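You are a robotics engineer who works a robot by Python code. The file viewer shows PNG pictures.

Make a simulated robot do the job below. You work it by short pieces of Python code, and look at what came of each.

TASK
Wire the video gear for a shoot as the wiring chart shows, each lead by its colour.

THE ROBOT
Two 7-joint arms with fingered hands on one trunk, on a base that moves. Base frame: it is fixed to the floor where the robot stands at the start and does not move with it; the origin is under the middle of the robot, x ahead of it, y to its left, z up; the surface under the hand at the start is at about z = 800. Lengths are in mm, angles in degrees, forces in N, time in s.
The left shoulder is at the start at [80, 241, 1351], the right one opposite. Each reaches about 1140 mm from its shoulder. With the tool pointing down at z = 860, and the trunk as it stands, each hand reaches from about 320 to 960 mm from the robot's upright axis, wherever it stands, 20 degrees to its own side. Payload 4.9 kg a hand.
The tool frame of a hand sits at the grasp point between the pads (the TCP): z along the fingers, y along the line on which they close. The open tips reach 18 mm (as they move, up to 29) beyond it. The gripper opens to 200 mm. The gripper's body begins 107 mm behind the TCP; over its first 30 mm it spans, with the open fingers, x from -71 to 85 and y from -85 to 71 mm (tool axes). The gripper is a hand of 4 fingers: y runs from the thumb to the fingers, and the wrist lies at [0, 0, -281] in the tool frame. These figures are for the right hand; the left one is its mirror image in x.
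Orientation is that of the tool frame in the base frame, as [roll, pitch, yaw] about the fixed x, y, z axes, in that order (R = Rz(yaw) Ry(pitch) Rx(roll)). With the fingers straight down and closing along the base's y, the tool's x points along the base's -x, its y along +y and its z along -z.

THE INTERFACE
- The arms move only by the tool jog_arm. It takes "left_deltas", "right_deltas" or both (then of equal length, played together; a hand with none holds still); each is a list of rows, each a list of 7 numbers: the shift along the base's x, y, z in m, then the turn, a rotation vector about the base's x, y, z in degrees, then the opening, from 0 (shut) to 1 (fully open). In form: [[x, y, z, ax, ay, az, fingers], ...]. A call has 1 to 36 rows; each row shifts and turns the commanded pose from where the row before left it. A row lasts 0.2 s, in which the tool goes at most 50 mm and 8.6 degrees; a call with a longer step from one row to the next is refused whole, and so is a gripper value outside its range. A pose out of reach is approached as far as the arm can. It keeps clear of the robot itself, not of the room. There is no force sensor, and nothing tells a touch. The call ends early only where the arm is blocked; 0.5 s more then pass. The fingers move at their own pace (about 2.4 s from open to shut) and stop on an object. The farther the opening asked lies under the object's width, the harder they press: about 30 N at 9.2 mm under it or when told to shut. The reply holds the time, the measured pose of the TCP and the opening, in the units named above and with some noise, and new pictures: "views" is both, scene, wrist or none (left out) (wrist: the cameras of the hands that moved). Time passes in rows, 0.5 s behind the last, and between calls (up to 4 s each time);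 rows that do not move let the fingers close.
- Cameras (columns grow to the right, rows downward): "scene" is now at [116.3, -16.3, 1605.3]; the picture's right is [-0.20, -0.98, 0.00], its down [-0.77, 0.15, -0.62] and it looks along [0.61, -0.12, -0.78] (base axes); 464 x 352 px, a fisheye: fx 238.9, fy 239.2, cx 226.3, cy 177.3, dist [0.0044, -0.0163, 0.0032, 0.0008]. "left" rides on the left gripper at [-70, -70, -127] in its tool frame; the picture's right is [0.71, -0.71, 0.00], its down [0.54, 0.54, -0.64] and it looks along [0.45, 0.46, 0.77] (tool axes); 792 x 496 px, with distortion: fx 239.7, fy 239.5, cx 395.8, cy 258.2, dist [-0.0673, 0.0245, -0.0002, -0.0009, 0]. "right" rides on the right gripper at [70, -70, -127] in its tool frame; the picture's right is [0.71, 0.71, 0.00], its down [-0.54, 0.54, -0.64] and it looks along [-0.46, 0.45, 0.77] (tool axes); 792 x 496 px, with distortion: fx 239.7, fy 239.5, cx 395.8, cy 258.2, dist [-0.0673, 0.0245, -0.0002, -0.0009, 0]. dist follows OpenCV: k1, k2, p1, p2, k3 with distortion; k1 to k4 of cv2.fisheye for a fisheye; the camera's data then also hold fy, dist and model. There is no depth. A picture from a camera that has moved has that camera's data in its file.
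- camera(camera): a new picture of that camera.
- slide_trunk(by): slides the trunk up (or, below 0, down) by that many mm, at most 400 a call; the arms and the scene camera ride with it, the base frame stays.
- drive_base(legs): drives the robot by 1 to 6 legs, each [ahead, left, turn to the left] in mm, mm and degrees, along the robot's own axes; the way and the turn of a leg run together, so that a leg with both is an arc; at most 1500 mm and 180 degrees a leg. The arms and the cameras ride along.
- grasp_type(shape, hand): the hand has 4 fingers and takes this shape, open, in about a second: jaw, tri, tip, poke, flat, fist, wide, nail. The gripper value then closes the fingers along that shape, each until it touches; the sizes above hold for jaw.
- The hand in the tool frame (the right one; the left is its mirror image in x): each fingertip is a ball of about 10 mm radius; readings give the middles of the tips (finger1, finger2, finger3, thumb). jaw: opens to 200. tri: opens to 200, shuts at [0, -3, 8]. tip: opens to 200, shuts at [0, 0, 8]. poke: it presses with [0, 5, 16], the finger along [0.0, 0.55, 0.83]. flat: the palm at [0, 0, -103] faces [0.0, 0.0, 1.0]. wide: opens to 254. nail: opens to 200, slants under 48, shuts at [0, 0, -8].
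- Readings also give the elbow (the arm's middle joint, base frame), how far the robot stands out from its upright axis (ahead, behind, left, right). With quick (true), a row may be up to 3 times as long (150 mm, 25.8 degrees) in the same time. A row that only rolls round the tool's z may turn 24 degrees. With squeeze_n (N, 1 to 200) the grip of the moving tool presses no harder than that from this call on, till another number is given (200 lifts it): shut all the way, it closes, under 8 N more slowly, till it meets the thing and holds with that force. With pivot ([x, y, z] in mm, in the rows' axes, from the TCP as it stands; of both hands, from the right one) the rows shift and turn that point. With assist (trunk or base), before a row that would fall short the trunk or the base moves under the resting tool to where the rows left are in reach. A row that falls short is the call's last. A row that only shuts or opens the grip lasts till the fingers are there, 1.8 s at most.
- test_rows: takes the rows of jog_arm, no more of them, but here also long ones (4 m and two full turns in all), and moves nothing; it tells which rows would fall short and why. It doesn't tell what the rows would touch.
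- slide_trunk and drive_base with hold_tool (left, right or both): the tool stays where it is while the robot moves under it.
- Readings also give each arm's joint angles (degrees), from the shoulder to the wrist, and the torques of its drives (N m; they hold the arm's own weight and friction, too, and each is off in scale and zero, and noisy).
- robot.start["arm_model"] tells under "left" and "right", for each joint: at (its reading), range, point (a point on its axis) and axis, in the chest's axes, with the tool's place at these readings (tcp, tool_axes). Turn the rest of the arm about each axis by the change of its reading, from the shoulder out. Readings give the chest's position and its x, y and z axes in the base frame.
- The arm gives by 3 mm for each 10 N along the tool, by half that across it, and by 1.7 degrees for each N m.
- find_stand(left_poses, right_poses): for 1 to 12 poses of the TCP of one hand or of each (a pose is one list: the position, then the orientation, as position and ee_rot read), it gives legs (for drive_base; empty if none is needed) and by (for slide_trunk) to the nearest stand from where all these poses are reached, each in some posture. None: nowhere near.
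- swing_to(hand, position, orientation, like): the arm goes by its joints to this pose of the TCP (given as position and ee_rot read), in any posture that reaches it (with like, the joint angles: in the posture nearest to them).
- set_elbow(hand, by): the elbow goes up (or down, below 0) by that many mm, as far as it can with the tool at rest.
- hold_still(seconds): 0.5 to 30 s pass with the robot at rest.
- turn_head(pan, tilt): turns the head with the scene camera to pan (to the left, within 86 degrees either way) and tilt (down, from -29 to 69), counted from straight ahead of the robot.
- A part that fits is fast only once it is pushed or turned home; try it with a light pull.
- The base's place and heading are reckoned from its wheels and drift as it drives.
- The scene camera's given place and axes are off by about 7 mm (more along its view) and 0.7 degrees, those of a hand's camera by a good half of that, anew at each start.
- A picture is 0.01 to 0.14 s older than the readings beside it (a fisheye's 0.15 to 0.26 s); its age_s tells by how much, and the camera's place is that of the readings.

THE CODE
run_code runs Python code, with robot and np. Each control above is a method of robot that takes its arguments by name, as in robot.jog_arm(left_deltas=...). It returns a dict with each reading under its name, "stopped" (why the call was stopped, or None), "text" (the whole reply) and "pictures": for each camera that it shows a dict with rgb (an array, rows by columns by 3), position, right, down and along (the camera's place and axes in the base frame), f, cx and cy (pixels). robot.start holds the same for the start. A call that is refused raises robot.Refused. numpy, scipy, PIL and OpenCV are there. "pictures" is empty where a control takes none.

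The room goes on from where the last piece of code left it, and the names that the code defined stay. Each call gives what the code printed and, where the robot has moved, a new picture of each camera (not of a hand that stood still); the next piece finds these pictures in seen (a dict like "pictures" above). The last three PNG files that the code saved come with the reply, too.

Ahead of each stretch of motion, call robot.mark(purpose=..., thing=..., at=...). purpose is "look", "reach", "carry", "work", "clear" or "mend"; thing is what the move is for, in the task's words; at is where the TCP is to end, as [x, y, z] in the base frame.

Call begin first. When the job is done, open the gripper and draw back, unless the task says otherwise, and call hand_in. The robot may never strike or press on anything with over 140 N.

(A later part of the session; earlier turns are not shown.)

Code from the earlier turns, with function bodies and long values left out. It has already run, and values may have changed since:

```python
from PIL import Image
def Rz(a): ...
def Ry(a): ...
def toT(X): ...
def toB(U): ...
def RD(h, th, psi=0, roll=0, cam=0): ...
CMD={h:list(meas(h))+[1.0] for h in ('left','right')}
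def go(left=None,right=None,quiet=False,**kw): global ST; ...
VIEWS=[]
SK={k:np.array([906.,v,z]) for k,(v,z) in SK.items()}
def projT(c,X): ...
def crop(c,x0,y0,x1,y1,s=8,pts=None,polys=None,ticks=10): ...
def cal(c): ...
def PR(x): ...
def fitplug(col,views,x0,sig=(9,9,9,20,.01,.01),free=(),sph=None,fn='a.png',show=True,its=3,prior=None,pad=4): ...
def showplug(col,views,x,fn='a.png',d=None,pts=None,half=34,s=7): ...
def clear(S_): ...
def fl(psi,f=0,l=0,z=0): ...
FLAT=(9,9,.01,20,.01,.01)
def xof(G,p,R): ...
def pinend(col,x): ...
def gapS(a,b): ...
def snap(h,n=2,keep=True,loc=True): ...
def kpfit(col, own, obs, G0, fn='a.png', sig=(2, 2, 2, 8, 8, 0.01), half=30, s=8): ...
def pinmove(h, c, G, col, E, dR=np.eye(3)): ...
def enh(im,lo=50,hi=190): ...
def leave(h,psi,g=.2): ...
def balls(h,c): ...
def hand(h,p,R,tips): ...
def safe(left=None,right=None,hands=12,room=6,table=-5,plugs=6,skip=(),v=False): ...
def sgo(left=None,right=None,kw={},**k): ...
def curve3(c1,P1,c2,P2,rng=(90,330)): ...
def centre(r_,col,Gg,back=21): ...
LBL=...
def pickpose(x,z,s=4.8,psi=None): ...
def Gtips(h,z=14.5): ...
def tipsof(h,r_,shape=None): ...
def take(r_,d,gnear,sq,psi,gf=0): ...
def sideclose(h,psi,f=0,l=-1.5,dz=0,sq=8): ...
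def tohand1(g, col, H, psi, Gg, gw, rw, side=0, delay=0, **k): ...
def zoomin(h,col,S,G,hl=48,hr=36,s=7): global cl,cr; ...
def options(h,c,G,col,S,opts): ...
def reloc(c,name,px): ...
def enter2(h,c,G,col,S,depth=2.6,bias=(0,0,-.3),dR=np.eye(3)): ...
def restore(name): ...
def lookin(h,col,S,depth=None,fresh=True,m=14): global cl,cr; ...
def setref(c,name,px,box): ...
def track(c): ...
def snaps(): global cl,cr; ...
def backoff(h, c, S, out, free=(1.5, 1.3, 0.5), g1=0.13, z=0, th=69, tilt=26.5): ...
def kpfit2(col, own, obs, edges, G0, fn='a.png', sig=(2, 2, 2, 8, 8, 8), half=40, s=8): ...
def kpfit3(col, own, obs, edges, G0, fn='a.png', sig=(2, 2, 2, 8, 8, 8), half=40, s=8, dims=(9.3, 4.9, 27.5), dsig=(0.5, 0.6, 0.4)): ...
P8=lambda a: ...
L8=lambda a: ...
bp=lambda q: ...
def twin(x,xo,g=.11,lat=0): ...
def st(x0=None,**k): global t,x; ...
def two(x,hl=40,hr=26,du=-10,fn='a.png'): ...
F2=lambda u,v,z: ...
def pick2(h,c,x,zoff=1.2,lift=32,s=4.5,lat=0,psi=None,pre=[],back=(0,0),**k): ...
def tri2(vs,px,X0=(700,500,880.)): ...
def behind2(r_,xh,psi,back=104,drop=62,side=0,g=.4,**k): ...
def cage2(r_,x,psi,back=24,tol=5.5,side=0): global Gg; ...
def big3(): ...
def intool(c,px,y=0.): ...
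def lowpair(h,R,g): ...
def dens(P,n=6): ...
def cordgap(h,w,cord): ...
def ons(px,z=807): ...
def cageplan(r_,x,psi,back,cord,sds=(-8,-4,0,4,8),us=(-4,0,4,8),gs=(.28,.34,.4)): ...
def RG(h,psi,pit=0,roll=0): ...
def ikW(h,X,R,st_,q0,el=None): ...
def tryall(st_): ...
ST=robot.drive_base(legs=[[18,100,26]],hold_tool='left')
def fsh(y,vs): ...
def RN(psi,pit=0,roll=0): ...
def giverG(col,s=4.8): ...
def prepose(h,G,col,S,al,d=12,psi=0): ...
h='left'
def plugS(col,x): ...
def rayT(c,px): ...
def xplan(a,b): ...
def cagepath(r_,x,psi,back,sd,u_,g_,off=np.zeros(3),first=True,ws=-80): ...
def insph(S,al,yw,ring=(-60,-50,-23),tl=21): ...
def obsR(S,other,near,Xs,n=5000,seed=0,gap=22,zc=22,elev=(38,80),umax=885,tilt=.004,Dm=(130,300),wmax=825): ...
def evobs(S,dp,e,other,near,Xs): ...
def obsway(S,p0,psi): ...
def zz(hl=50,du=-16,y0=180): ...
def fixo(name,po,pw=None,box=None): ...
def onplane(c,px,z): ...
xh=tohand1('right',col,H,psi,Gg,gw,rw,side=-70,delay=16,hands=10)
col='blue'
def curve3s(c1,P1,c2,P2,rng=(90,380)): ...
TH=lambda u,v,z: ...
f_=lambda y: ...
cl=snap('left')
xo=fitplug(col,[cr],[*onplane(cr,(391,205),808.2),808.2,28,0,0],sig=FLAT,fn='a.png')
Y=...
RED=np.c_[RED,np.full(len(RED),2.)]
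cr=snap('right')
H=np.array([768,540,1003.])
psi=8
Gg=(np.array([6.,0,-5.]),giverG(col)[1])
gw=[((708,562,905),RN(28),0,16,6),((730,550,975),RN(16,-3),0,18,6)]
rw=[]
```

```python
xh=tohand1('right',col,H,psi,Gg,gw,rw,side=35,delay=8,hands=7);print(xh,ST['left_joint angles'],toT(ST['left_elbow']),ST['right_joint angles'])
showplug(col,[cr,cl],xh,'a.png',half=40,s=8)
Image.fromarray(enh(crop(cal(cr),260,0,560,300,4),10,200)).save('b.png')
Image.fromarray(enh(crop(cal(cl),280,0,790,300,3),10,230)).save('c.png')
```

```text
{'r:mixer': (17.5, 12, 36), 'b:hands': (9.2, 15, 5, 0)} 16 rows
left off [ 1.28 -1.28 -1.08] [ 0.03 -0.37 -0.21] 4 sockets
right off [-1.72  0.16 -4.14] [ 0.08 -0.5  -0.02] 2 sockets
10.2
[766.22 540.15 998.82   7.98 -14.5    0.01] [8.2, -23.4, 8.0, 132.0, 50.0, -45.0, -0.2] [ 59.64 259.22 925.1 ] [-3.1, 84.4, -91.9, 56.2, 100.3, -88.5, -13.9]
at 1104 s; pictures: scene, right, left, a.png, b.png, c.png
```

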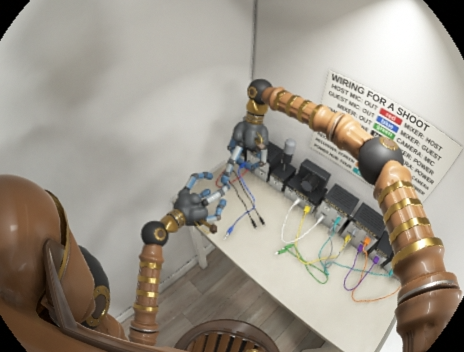

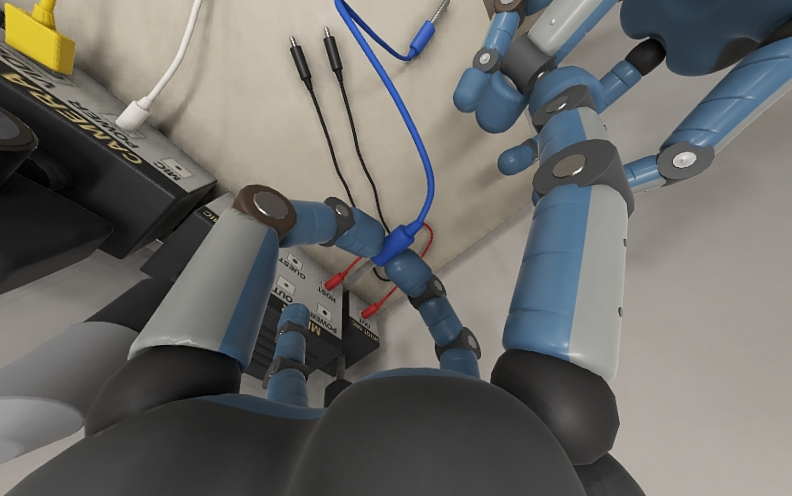

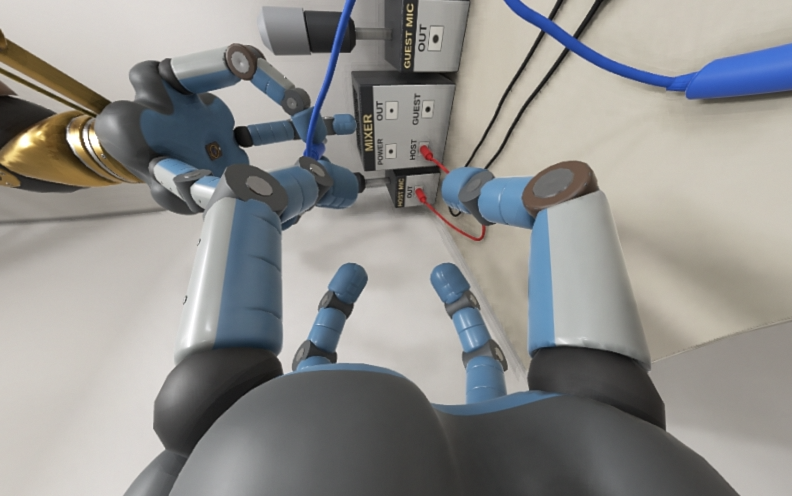

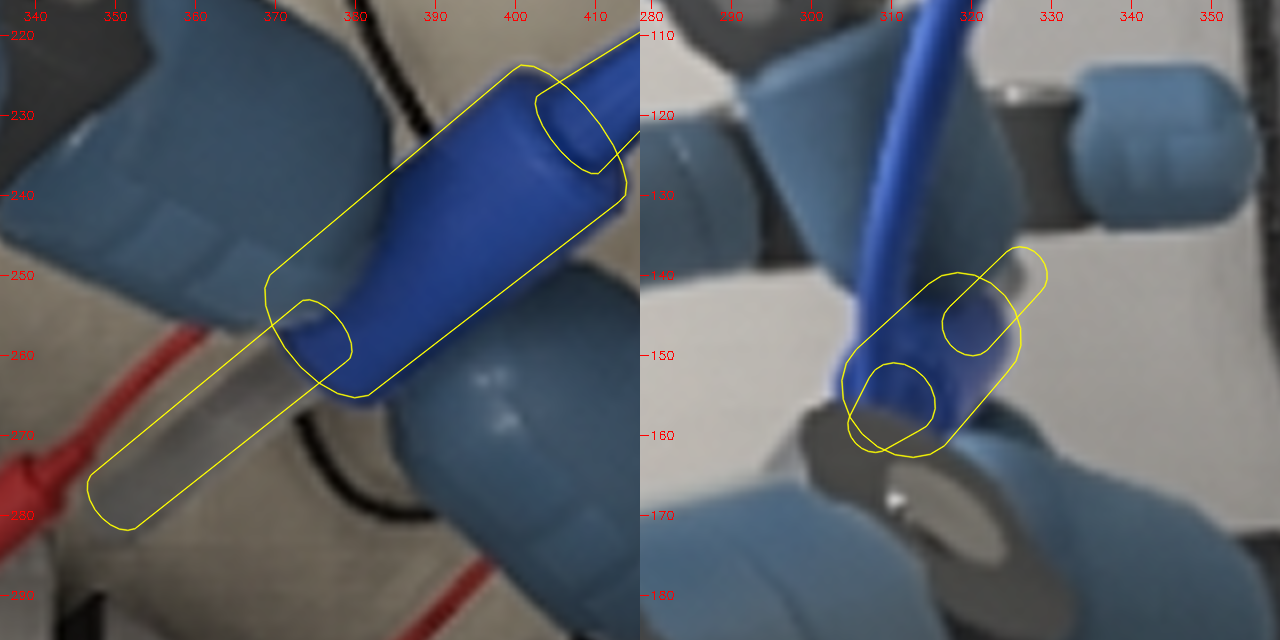

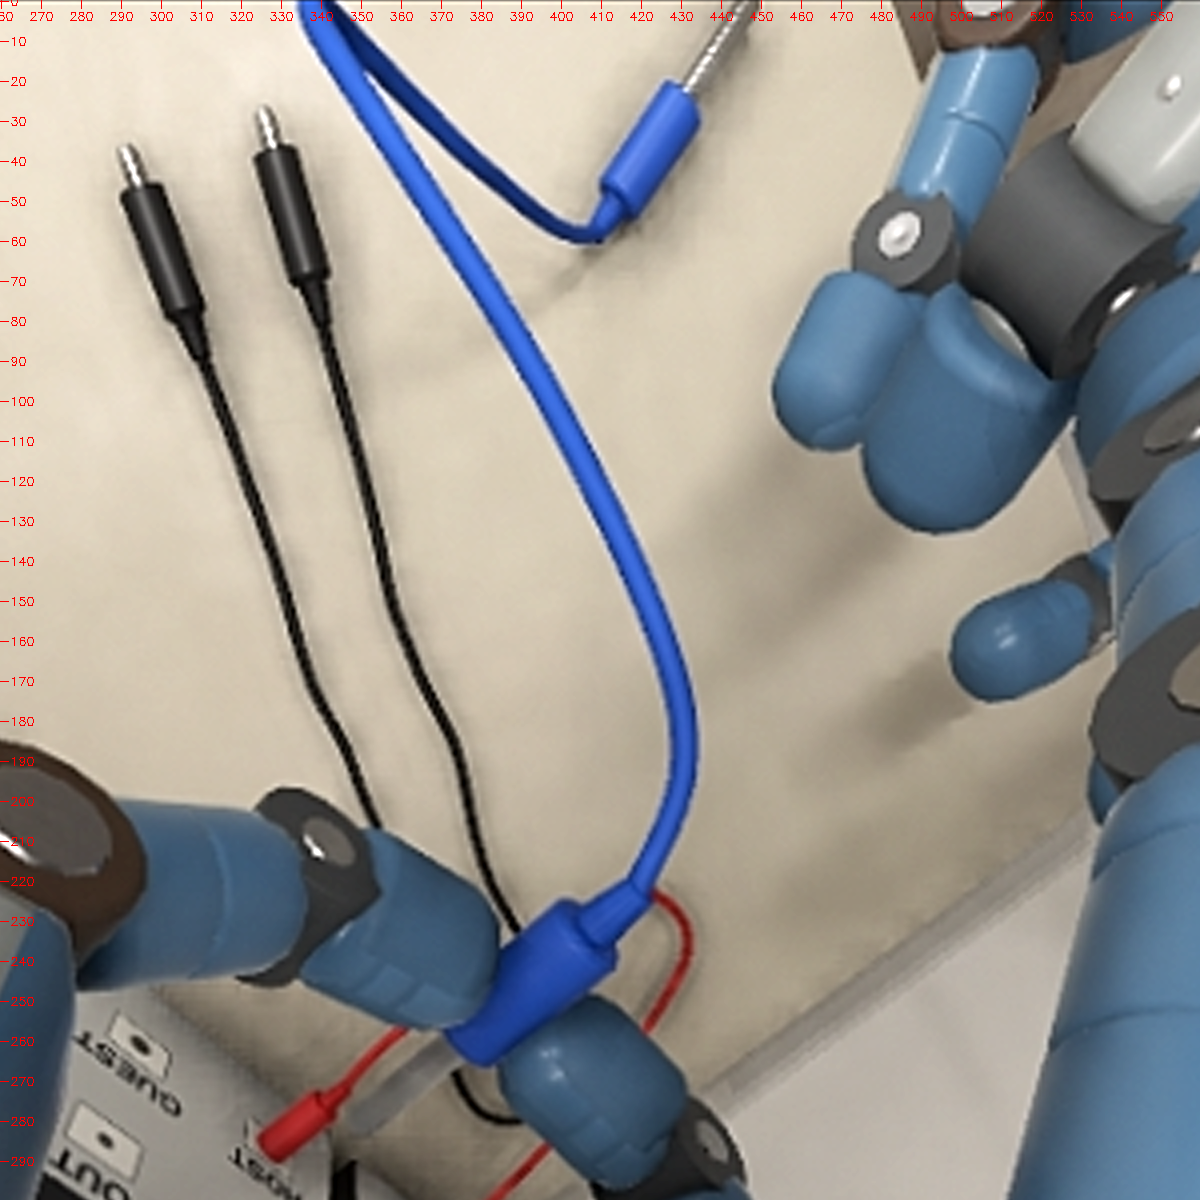

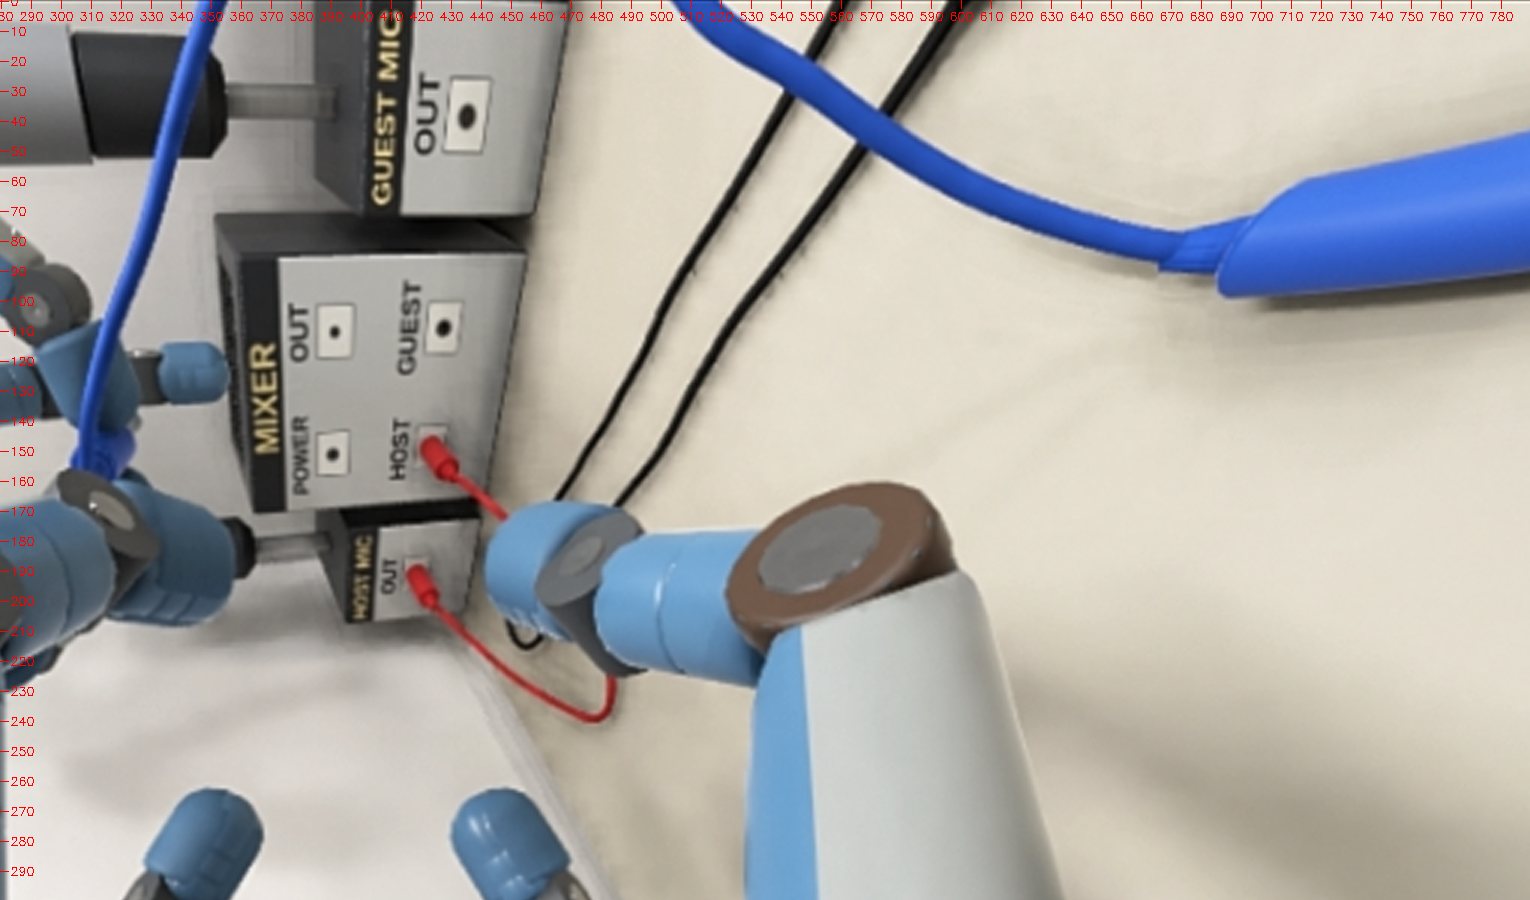

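```python
PRr=[(419.5,222),(424,213),(429,200),(431,187),(428,168),(421,146),(411,122),(397,96),(383,73),(366,47),(350,22)]
PLl=[(307,160),(307.5,152),(308.5,140),(311,127),(316,112),(323,95),(330,76),(336,55),(342,32),(350,3),(360,-30),(375,-60)]
Y=curve3(cr,PRr,cl,PLl,rng=(90,300));print(np.c_[(Y[:,:3]-xh[:3])@Rz(psi),Y[:,3]].round(1))
obs=[(cr,(-28,0,0),(407,232.5),.6),(cr,(-39,0,0),(419.3,223),.7),(cr,(0,0,0),(374.8,261),.8),(cr,(28,0,0),(349.3,279.8),1.),(cl,(-28,0,0),(311,155),1.),(cl,(26,0,0),(324,140),1.)]
x,Gg=kpfit(col,cr,obs,Gg,sig=(3,1.5,3,8,15,.01),half=40,s=8,fn='b.png');print((balls('right',cr)[[1,3]]-x[:3])@PR(x))
```

```text
[[-23.6  -0.    6.3   0.2]
 [-29.2  -1.8   5.7   0.2]
 [-36.5  -4.8   4.7   0. ]
 [-42.4  -8.9   3.2   0.3]
 [-48.4 -17.1   0.6   0.3]
 [-53.9 -27.5  -2.9   0.4]
 [-59.2 -38.9  -9.1   0.3]
 [-64.1 -52.3 -17.5   0.1]
 [-67.7 -64.9 -24.3   0.3]
 [-71.1 -79.5 -31.5   0.2]
 [-74.5 -93.2 -38.7   0.4]]
res [-0.42  0.6   0.23 -0.32  0.29 -0.85 -0.08  0.41 -0.06  0.14 -0.02 -0.  ] plug [767.05 540.52 999.62   7.84 -12.46   0.01] 
 in hand: centre [ 5.36  0.25 -6.  ] axis [-99.94  -0.24  -3.55] pin end [-36.62   0.15  -7.49] | pin at [807.68 546.11 990.56]
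[[  5.44  13.37   3.1 ]
 [  5.35 -14.03   1.62]]
at 1104 s; pictures: b.png
```

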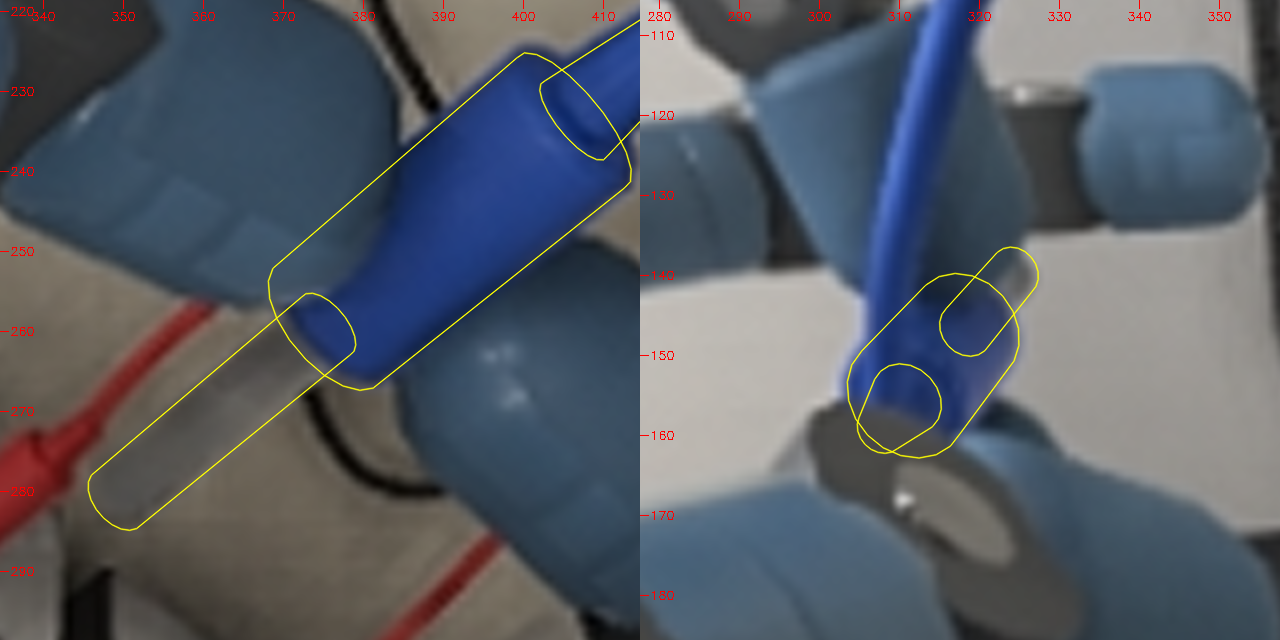

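```python
CORD=dens(np.r_[Y[:,:3],[xh[:3]+fl(psi,-78,-110,-55),xh[:3]+fl(psi,-85,-115,-95),[660,445,850],[650,450,815]]])
def cageplan(r_,x,psi,back,cord,sds=(-8,-4,0,4,8),us=(-4,0,4,8),gs=(.28,.34,.4),ws=-80):
    res_=[]
    for sd in sds:
      for u_ in us:
        for g_ in gs:
            o_=np.array(cordgap(r_,cagepath(r_,x,psi,back,sd,u_,g_,ws=ws),cord));res_.append((int(o_[:-2,0].min()),int(o_[:,1].min()),-abs(sd)-abs(u_),sd,u_,g_))
    res_.sort(reverse=True);print(res_[:8]);return res_[0][3:]
best=cageplan('left',x,psi,25,CORD,sds=(-4,0,4,8),us=(-8,-4,0,4),gs=(.28,.34,.4),ws=35)
o_=-cl['off']*[.5,.5,.5]-Rz(psi)[:,0]*.5-[0,0,.3];w=cagepath('left',x,psi,25,*best,o_,ws=35);cg=cordgap('left',w,CORD);print(cg)
assert min(c_[0] for c_ in cg)>=5
robot.mark(purpose='reach',thing='blue plug, from the other hand',at=toB(w[-1][0]).tolist())
sgo(left=w,hands=-3,kw=dict(quiet=True));d=centre('left',col,Gg,25);print(d,ST['right_finger_gap'])
```

```text
[(12, 11, -8, 4, -4, 0.4), (12, 11, -8, 4, -4, 0.34), (12, 11, -8, 4, -4, 0.28), (12, 11, -12, -4, -8, 0.4), (12, 11, -12, -4, -8, 0.34), (11, 11, -4, 0, -4, 0.4), (11, 11, -4, 0, -4, 0.34), (11, 11, -8, 8, 0, 0.4)]
[(56, 56, 0), (46, 46, 0), (39, 39, 0), (32, 32, 0), (28, 28, 0), (18, 18, 54), (14, 14, 54), (13, 13, 54), (13, 13, 56), (15, 13, 59), (11, 11, 0), (13, 12, 62), (15, 12, 63), (11, 11, 0), (13, 11, 66), (15, 11, 66)]
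{'b:hands': (5.1, 15, 18, 20)} 16 rows
left off [ 1.21  2.33 -0.25] [-0.2   0.12  0.01] 1 sockets
right off [-1.59 -0.18 -3.41] [ 0.12 -0.52 -0.02] 2 sockets
ring error [-2.81 -1.76 -0.4 ] [[-23.7, 0.2, 5.5], [0.3, 25.0, 6.4], [23.1, -0.5, 7.4], [0.7, -26.8, 6.5]]
[ 0.06 -3.25  0.75] 9.4
at 1107 s; pictures: scene, left, a.png
```

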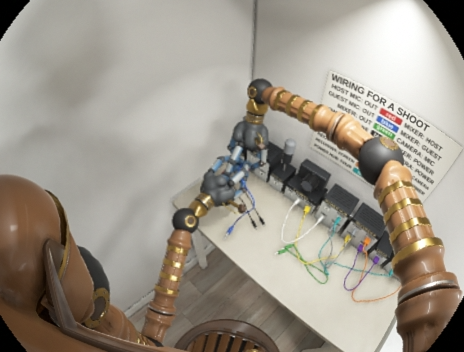

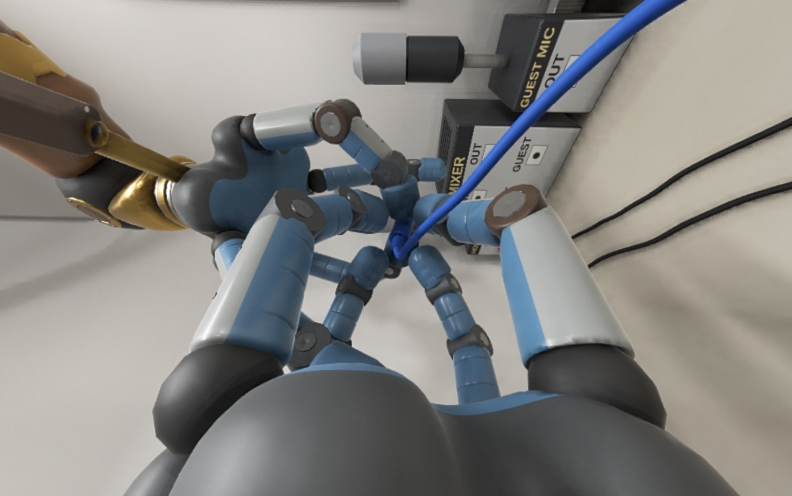

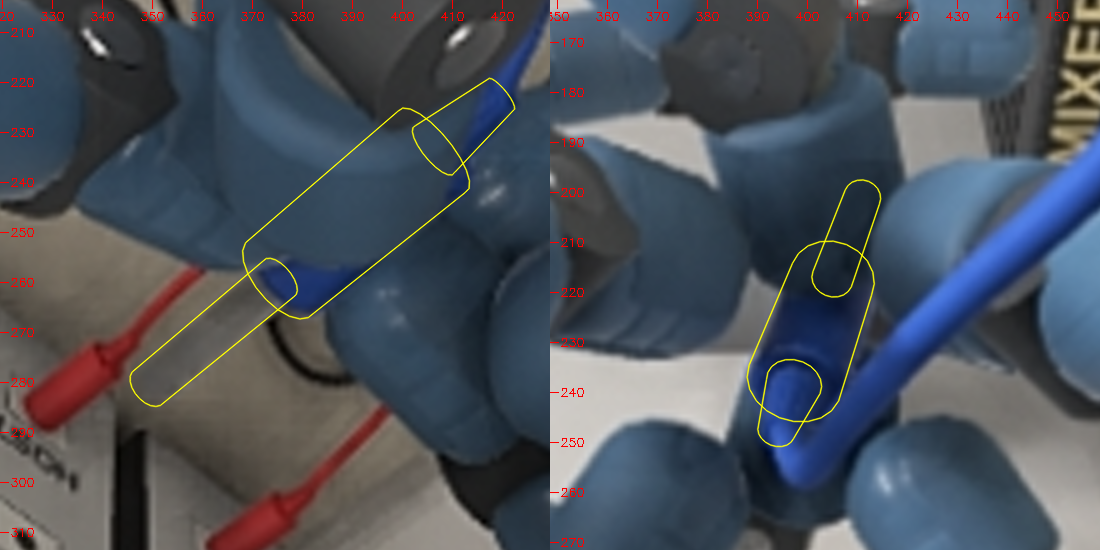

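```python
t=take('left',d+[0,0,-.7],.135,10,psi,0);rr_=np.hypot(t[:,0],t[:,1]);print(rr_)
assert min(rr_[0]+rr_[2],rr_[1]+rr_[3])<35
wl=leave('right',psi);robot.mark(purpose='clear',thing=col+' plug, handed over',at=toB(wl[-1][0]).tolist())
go(right=wl,squeeze_n=200);t=np.array(ST['left_fingertips']);print('cage',t.tolist(),np.hypot(t[:,0],t[:,1]));Gc=Gtips('left',17.5)
cl=snap('left',3);cr=snap('right',3);showplug(col,[cr,cl],xof(Gc,*cl['tcp']),half=40,s=8)
S=Sx=SK['mGUEST'];oth=insph(S,12.5,0);near=oth[:len(oth)//3*2];Xs=[S+[-4,0,0],S+[-20,0,4],S+[-32,0,7]]
for dp,e in (((-150,-82,131),(61,28,45)),((-152,-82,124),(61,28,45))): evobs(S,dp,e,oth,near,Xs)
```

```text
cage [[-13.3, 0.2, 7.3], [0.5, 13.7, 7.7], [14.5, -2.1, 7.9], [-0.1, -14.8, 8.2]]
[13.3  13.71 14.65 14.8 ]
right pos [ 809.52  547.53 1051.  ] err [-0.57  1.62 -0.62] rot [ 0.26 -0.47 -0.15] gap 37.3 q [ -5.7  88.6 -91.1  46.9 103.3 -93.  -20. ] el [ 750.42  159.28 1339.6 ]
cage [[-13.3, 0.2, 7.3], [0.5, 13.7, 7.7], [14.8, -1.3, 6.8], [-0.1, -14.8, 8.2]] [13.3  13.71 14.86 14.8 ]
left off [-0.12  1.14  0.01] [-0.2   0.12  0.17] 3 sockets
right off [-0.58  1.16 -1.29] [ 0.23 -0.47 -0.06] 3 sockets
(-150, -82, 131) (61, 28, 45) px [108.  75.] mm [2.7 1.6 1.7] cam [ -74. -223.  137.] free 21 4 gap 32 (41, 'lens') [ 31.  56. -79.  89.  96. -65. -92.] 0.0
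(-152, -82, 124) (61, 28, 45) px [106.  85.] mm [2.7 1.5 1.7] cam [ -76. -223.  130.] free 19 4 gap 28 (42, 'lens') [ 31.  55. -79.  89.  95. -66. -92.] 0.0
at 1111 s; pictures: scene, right, left, a.png
```

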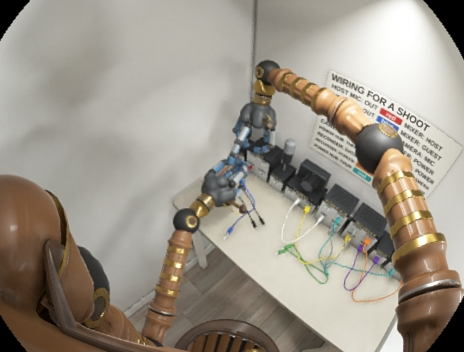

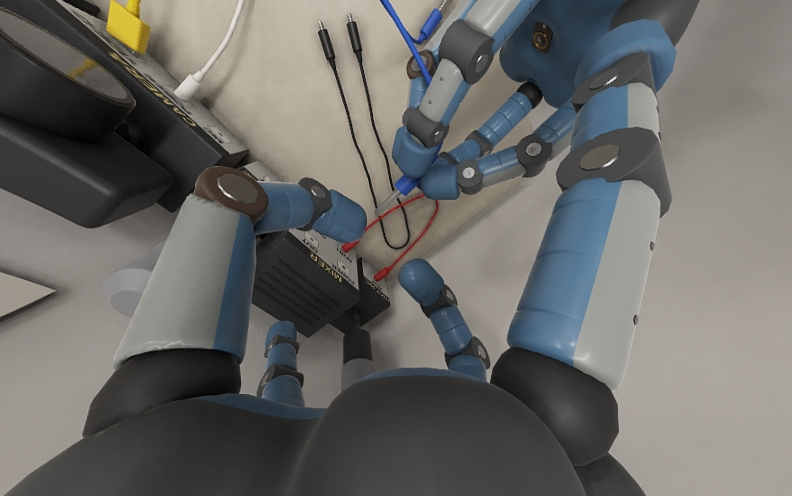

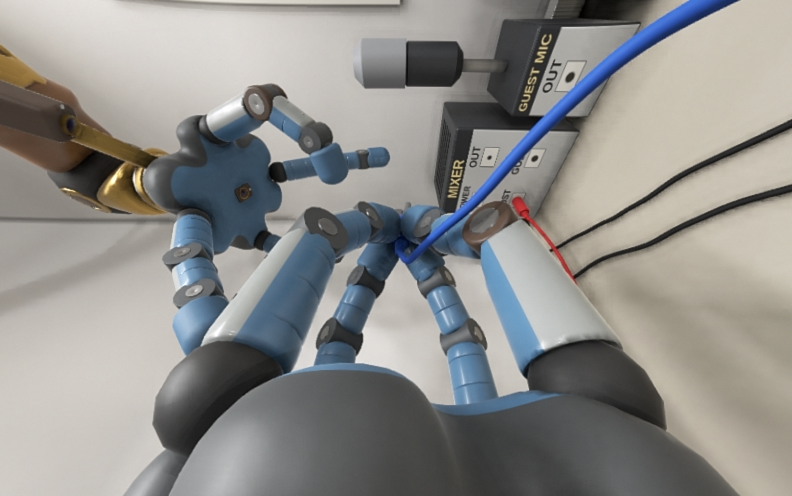

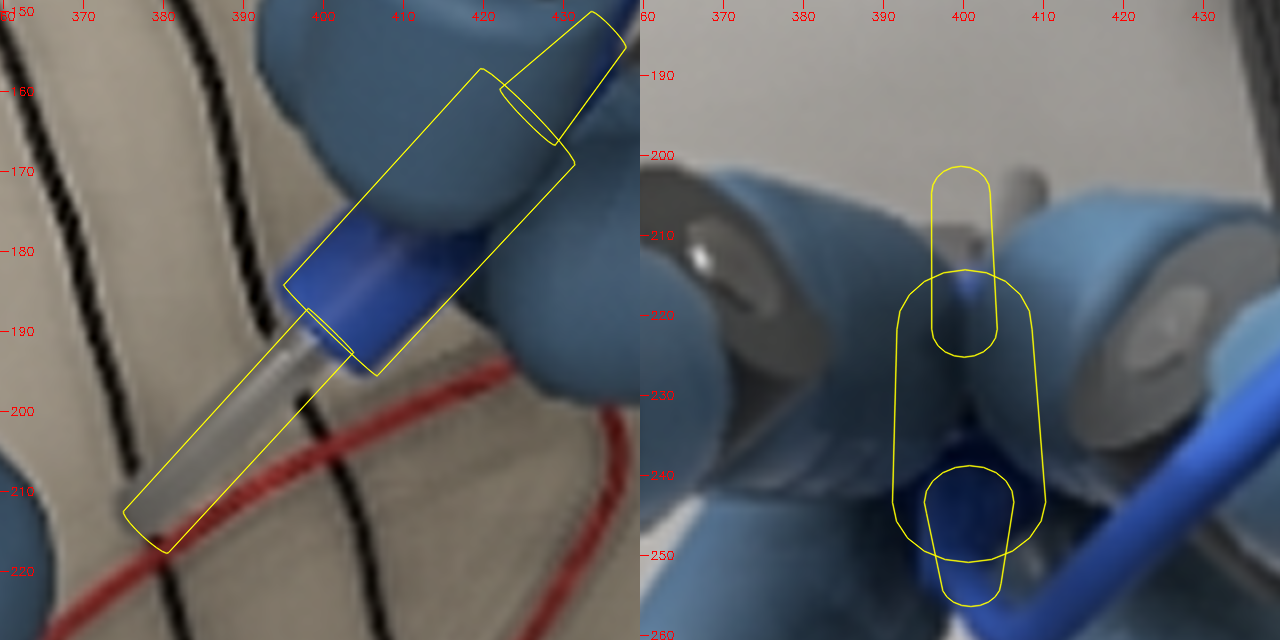

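```python
obs=[(cr,(0,0,0),(399.8,189.7),.7),(cr,(28,0,0),(377,212.8),1.),(cl,(24.9,0,0),(407.6,205.2),.6),(cl,(-39,0,0),(399,253),1.5)]
x,G=kpfit(col,cl,obs,Gc,sig=(3,1.5,1.5,8,8,.01),half=40,s=8,fn='b.png');print((balls('left',cl)-x[:3])@PR(x))
EXCL={'mGUEST'};gw,ob_=obsway(S,CMD['right'][0],psi)
pe,Re_=pinmove('left',cl,G,col,S+[-10,0,.5],Rz(-x[3])@Rz(psi)@Ry(8.5)@Rz(-psi));pe=pe-cl['off']*0;print(pe,xof(G,pe,Re_),clear(hand('left',pe,Re_,t))['table'])
wr=[(None,None,None)]*3+[((752,540,970),RD('left',87,6,0,90),None,16,4),((790,545,905),RD('left',82,2,0,90),None,20,5),(pe+[-20,0,14],Ry(1)@Re_,None,20,5),(pe,Re_,None,12,2)]
for k in range(5):
    try: safe(left=wr,right=[(None,None,None)]*(2*k)+gw,room=3);break
    except RuntimeError as e:
        print(e)
        if 'hands' not in str(e) or k==4: raise
robot.mark(purpose='carry',thing='blue lead to '+LBL['mGUEST'],at=toB(pe).tolist())
go(left=wr,right=[(None,None,None)]*(2*k)+gw);T0=np.array(ST['left_joint torques']);Gc=G
cr=snap('right',10);cl=snap('left',8)
def zz2():
    m=projT(cal(cr),np.array([S]))[0];m2=projT(cal(cl),np.array([S]))[0];print('socket px',m,m2);m=m.astype(int)
    Image.fromarray(enh(crop(cal(cr),m[0]-25,m[1]-32,m[0]+115,m[1]+50,11,ticks=5),50,160)).save('b.png')
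    Image.fromarray(enh(crop(cal(cl),380,178,422,264,14,ticks=5),10,210)).save('c.png')
zz2()
```

```text
res [-0.16 -0.06 -0.31 -0.12 -0.14  0.29 -0.14  0.06] plug [765.29 539.14 999.77   7.24  -7.47  -0.19] 
 in hand: centre [ 2.11 -1.46 18.38] axis [  7.91 -10.14  99.17] pin end [ 5.43 -5.72 60.03] | pin at [806.6  544.38 994.31]
[[-12.38  -9.89  10.57]
 [-12.26   9.41  10.37]
 [-10.5    8.9  -10.29]
 [ -8.92 -11.15  -9.09]]
[838.87 546.74 856.97] [856.67 547.43 851.76  -0.18 -15.83  -0.14] (np.float64(3.4025732290958786), 48)
{'l:table': (3.4, 15, 48)} 17 rows
left pos [839.96 547.11 857.8 ] err [1.09 0.37 0.83] rot [ 0.2  -0.14  0.09] gap 9.0 q [  2.1  -2.9   1.8  98.7  64.  -31.5 -19.7] el [197.22 339.35 900.  ]
right pos [753.81 469.44 971.1 ] err [-3.1   2.84  0.44] rot [ 0.48  0.24 -0.16] gap 39.5 q [ 32.8  62.1 -86.7  91.2 101.7 -57.8 -91.5] el [ 783.28 -114.51 1140.7 ]
right off [-3.41  1.8  -0.01] [ 0.5   0.2  -0.18] 2 sockets
left off [ 0.76 -0.59  0.22] [ 0.15 -0.15  0.06] 2 sockets
socket px [84.44 65.49] [406.89 200.89]
at 1116 s; pictures: scene, right, left, b.png, c.png
```

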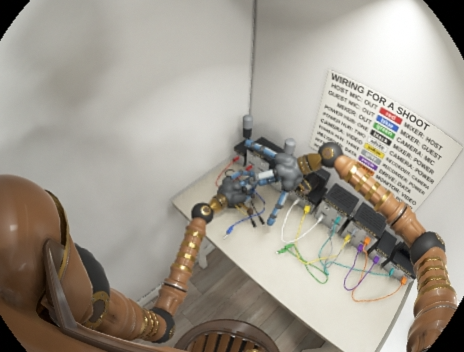

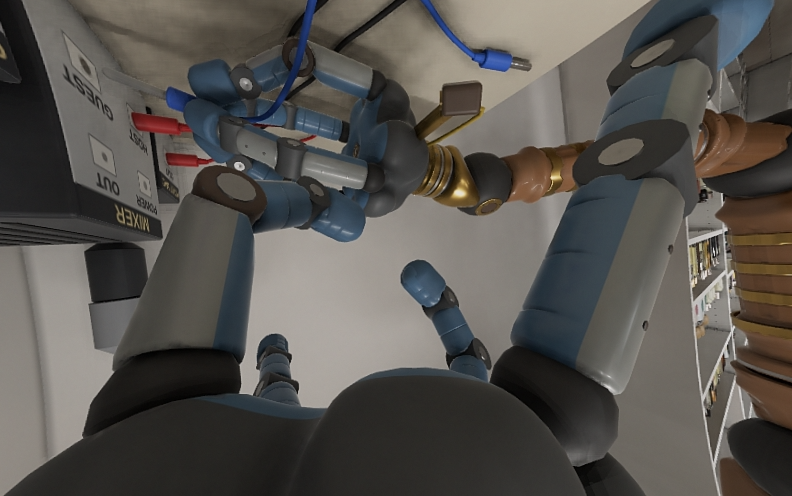

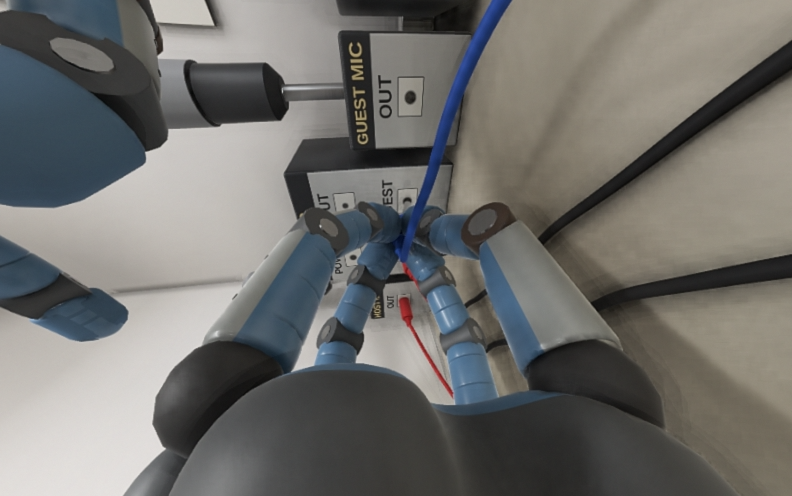

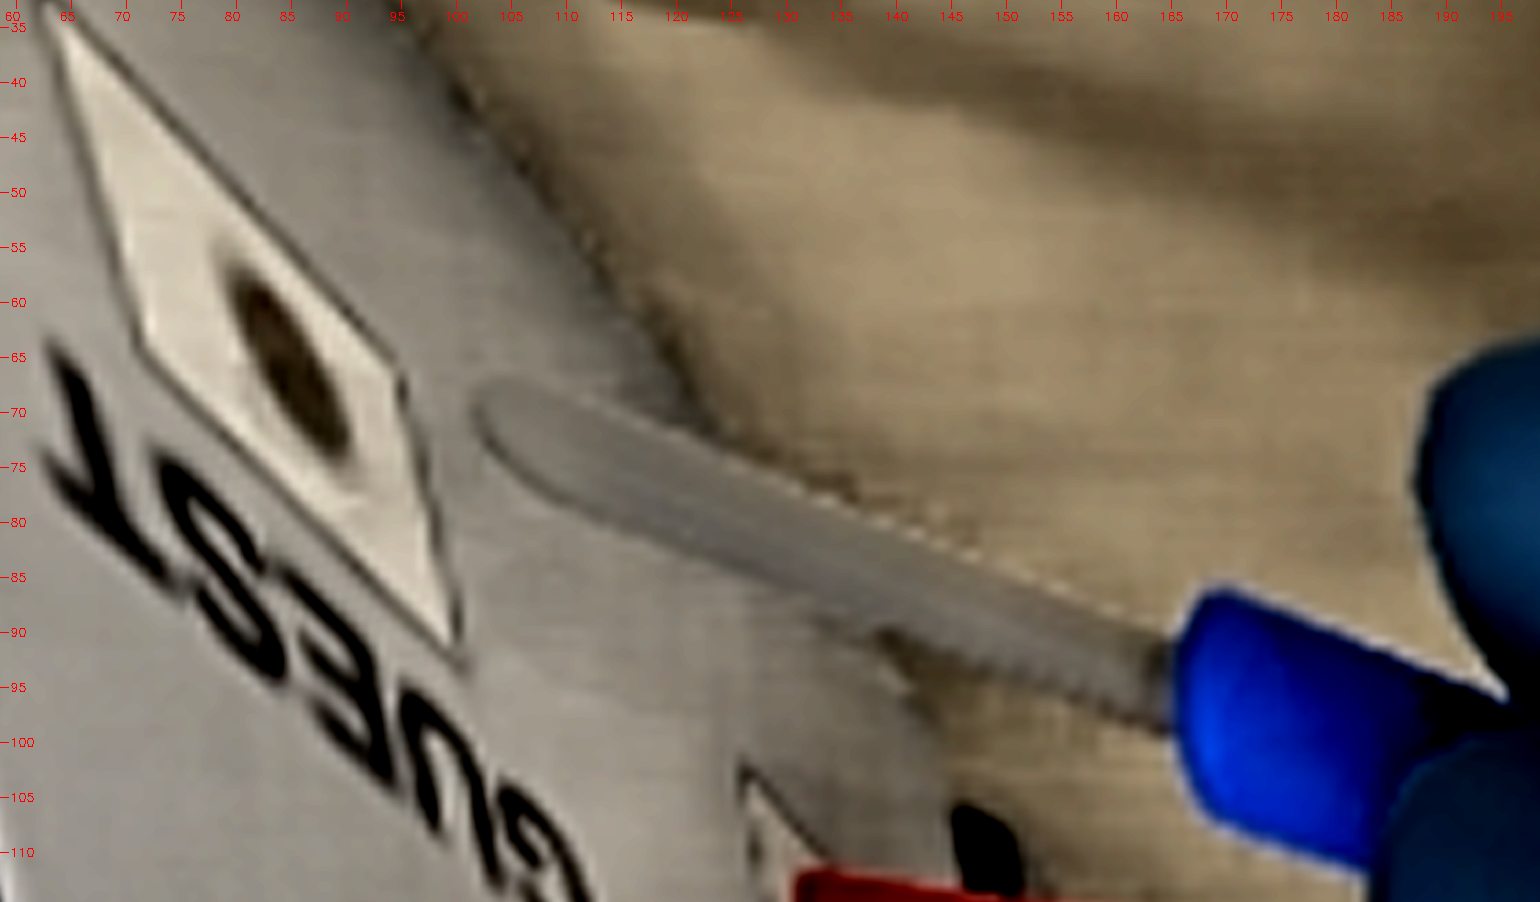

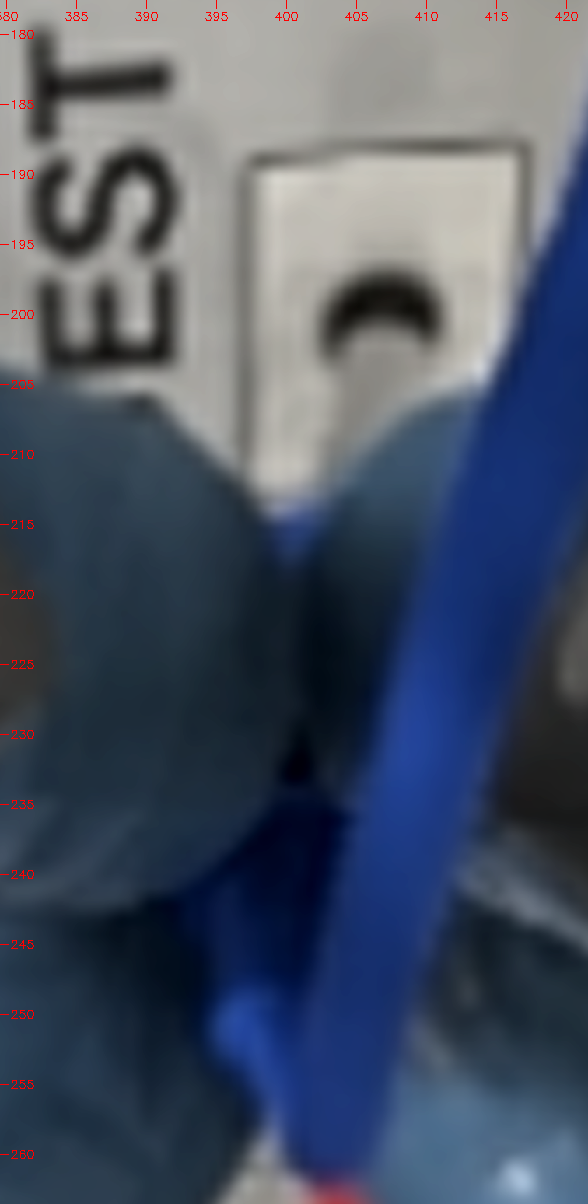

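```python
fixo('mGUEST',(84.7,65.7),(406.9,201.2),box=(60,62,102,112))
obs=[(cr,0,(168.5,96.8),.6),(cr,28,(101.8,69.5),np.array([1.2,.8])),(cl,24.9,(406.7,204.3),np.array([.4,.6])),(cl,-39,(397.3,252),np.array([.8,1.2]))]
x,G=kpfit2(col,cl,obs,[(cr,(0,0),(115,75.3),.4),(cr,(0,0),(135,83.3),.4),(cr,(0,0),(160,93.5),.5),(cr,(0,0),(180,101),.6)],Gc,sig=(3,2,2,6,8,.01),half=48,s=7,fn='b.png')
print(G[0],G[1][:,0],(balls('left',cl)-x[:3])@PR(x));options(h,cl,G,col,S,[(0,0,0),(0,0,-1),(0,0,-2),(0,3,-1),(0,-3,-1)])
assert abs(x[3])<6 and np.abs(pinend(col,x)-S-[-9,0,0]).max()<4
robot.mark(purpose='work',thing='blue plug into '+LBL['mGUEST'],at=toB(CMD[h][0]+[38,0,-10]).tolist())
pa,Ra=pinmove(h,cl,G,col,S+[-2.2,-.2,.5],Rz(-x[3]*.7)@Ry(-1));sgo(left=[(pa,Ra,None,3.5,2.5)],room=2,table=-2,kw=dict(quiet=True));st(hl=56,hr=26,du=-14)
```

```text
off [-3.52  1.58  0.02]
off [ 1.08 -0.6   0.16]
res [-0.9 -0.7  1.7  0.1  0.4 -0.9 -0.2  0.8 -0.5 -0.2  0.4 -0.2] 
plug [858.52 546.46 852.53  -1.75 -16.01   0.02] pin-socket [-8.04 -3.38  1.29] +- [0.27 0.5  0.3 ]
[ 1.34 -1.28 19.05] [ 0.06 -0.13  0.99] [[-12.75  -9.78   9.83]
 [-12.65  10.19   9.9 ]
 [-10.73   9.   -10.74]
 [ -9.14 -11.09  -9.8 ]]
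(0, 0, 0) table 5.7 66 [863.55 549.8  851.19  -1.87 -16.17  -0.14]
(0, 0, -1) table 4.0 66 [863.36 549.8  850.48  -1.86 -15.17  -0.11]
(0, 0, -2) table 2.2 66 [863.17 549.8  849.77  -1.85 -14.17  -0.07]
(0, 3, -1) table 1.8 66 [863.36 549.24 850.53  -1.04 -15.24   3.  ]
(0, -3, -1) table 1.8 48 [863.36 550.37 850.4   -2.67 -15.05  -3.21]
{'l:table': (1.6, 1, 48)} 2 rows
left off [ 0.71 -0.63  0.22] [ 0.1   0.21 -0.21] 2 sockets
right off [-3.59  2.28  0.07] [ 0.49  0.2  -0.19] 2 sockets
shift [-1.12 -0.84] off [-3.75  1.56  0.32]
pin [-2.7 -0.5  0.2] ring [-54.1  -0.2  14.1] tilt 7.7 F [ 1.6  0.3 -0.2] r [13.3 14.4 14.6 14.8] table 2.1
at 1116 s; pictures: scene, left, b.png, a.png
```

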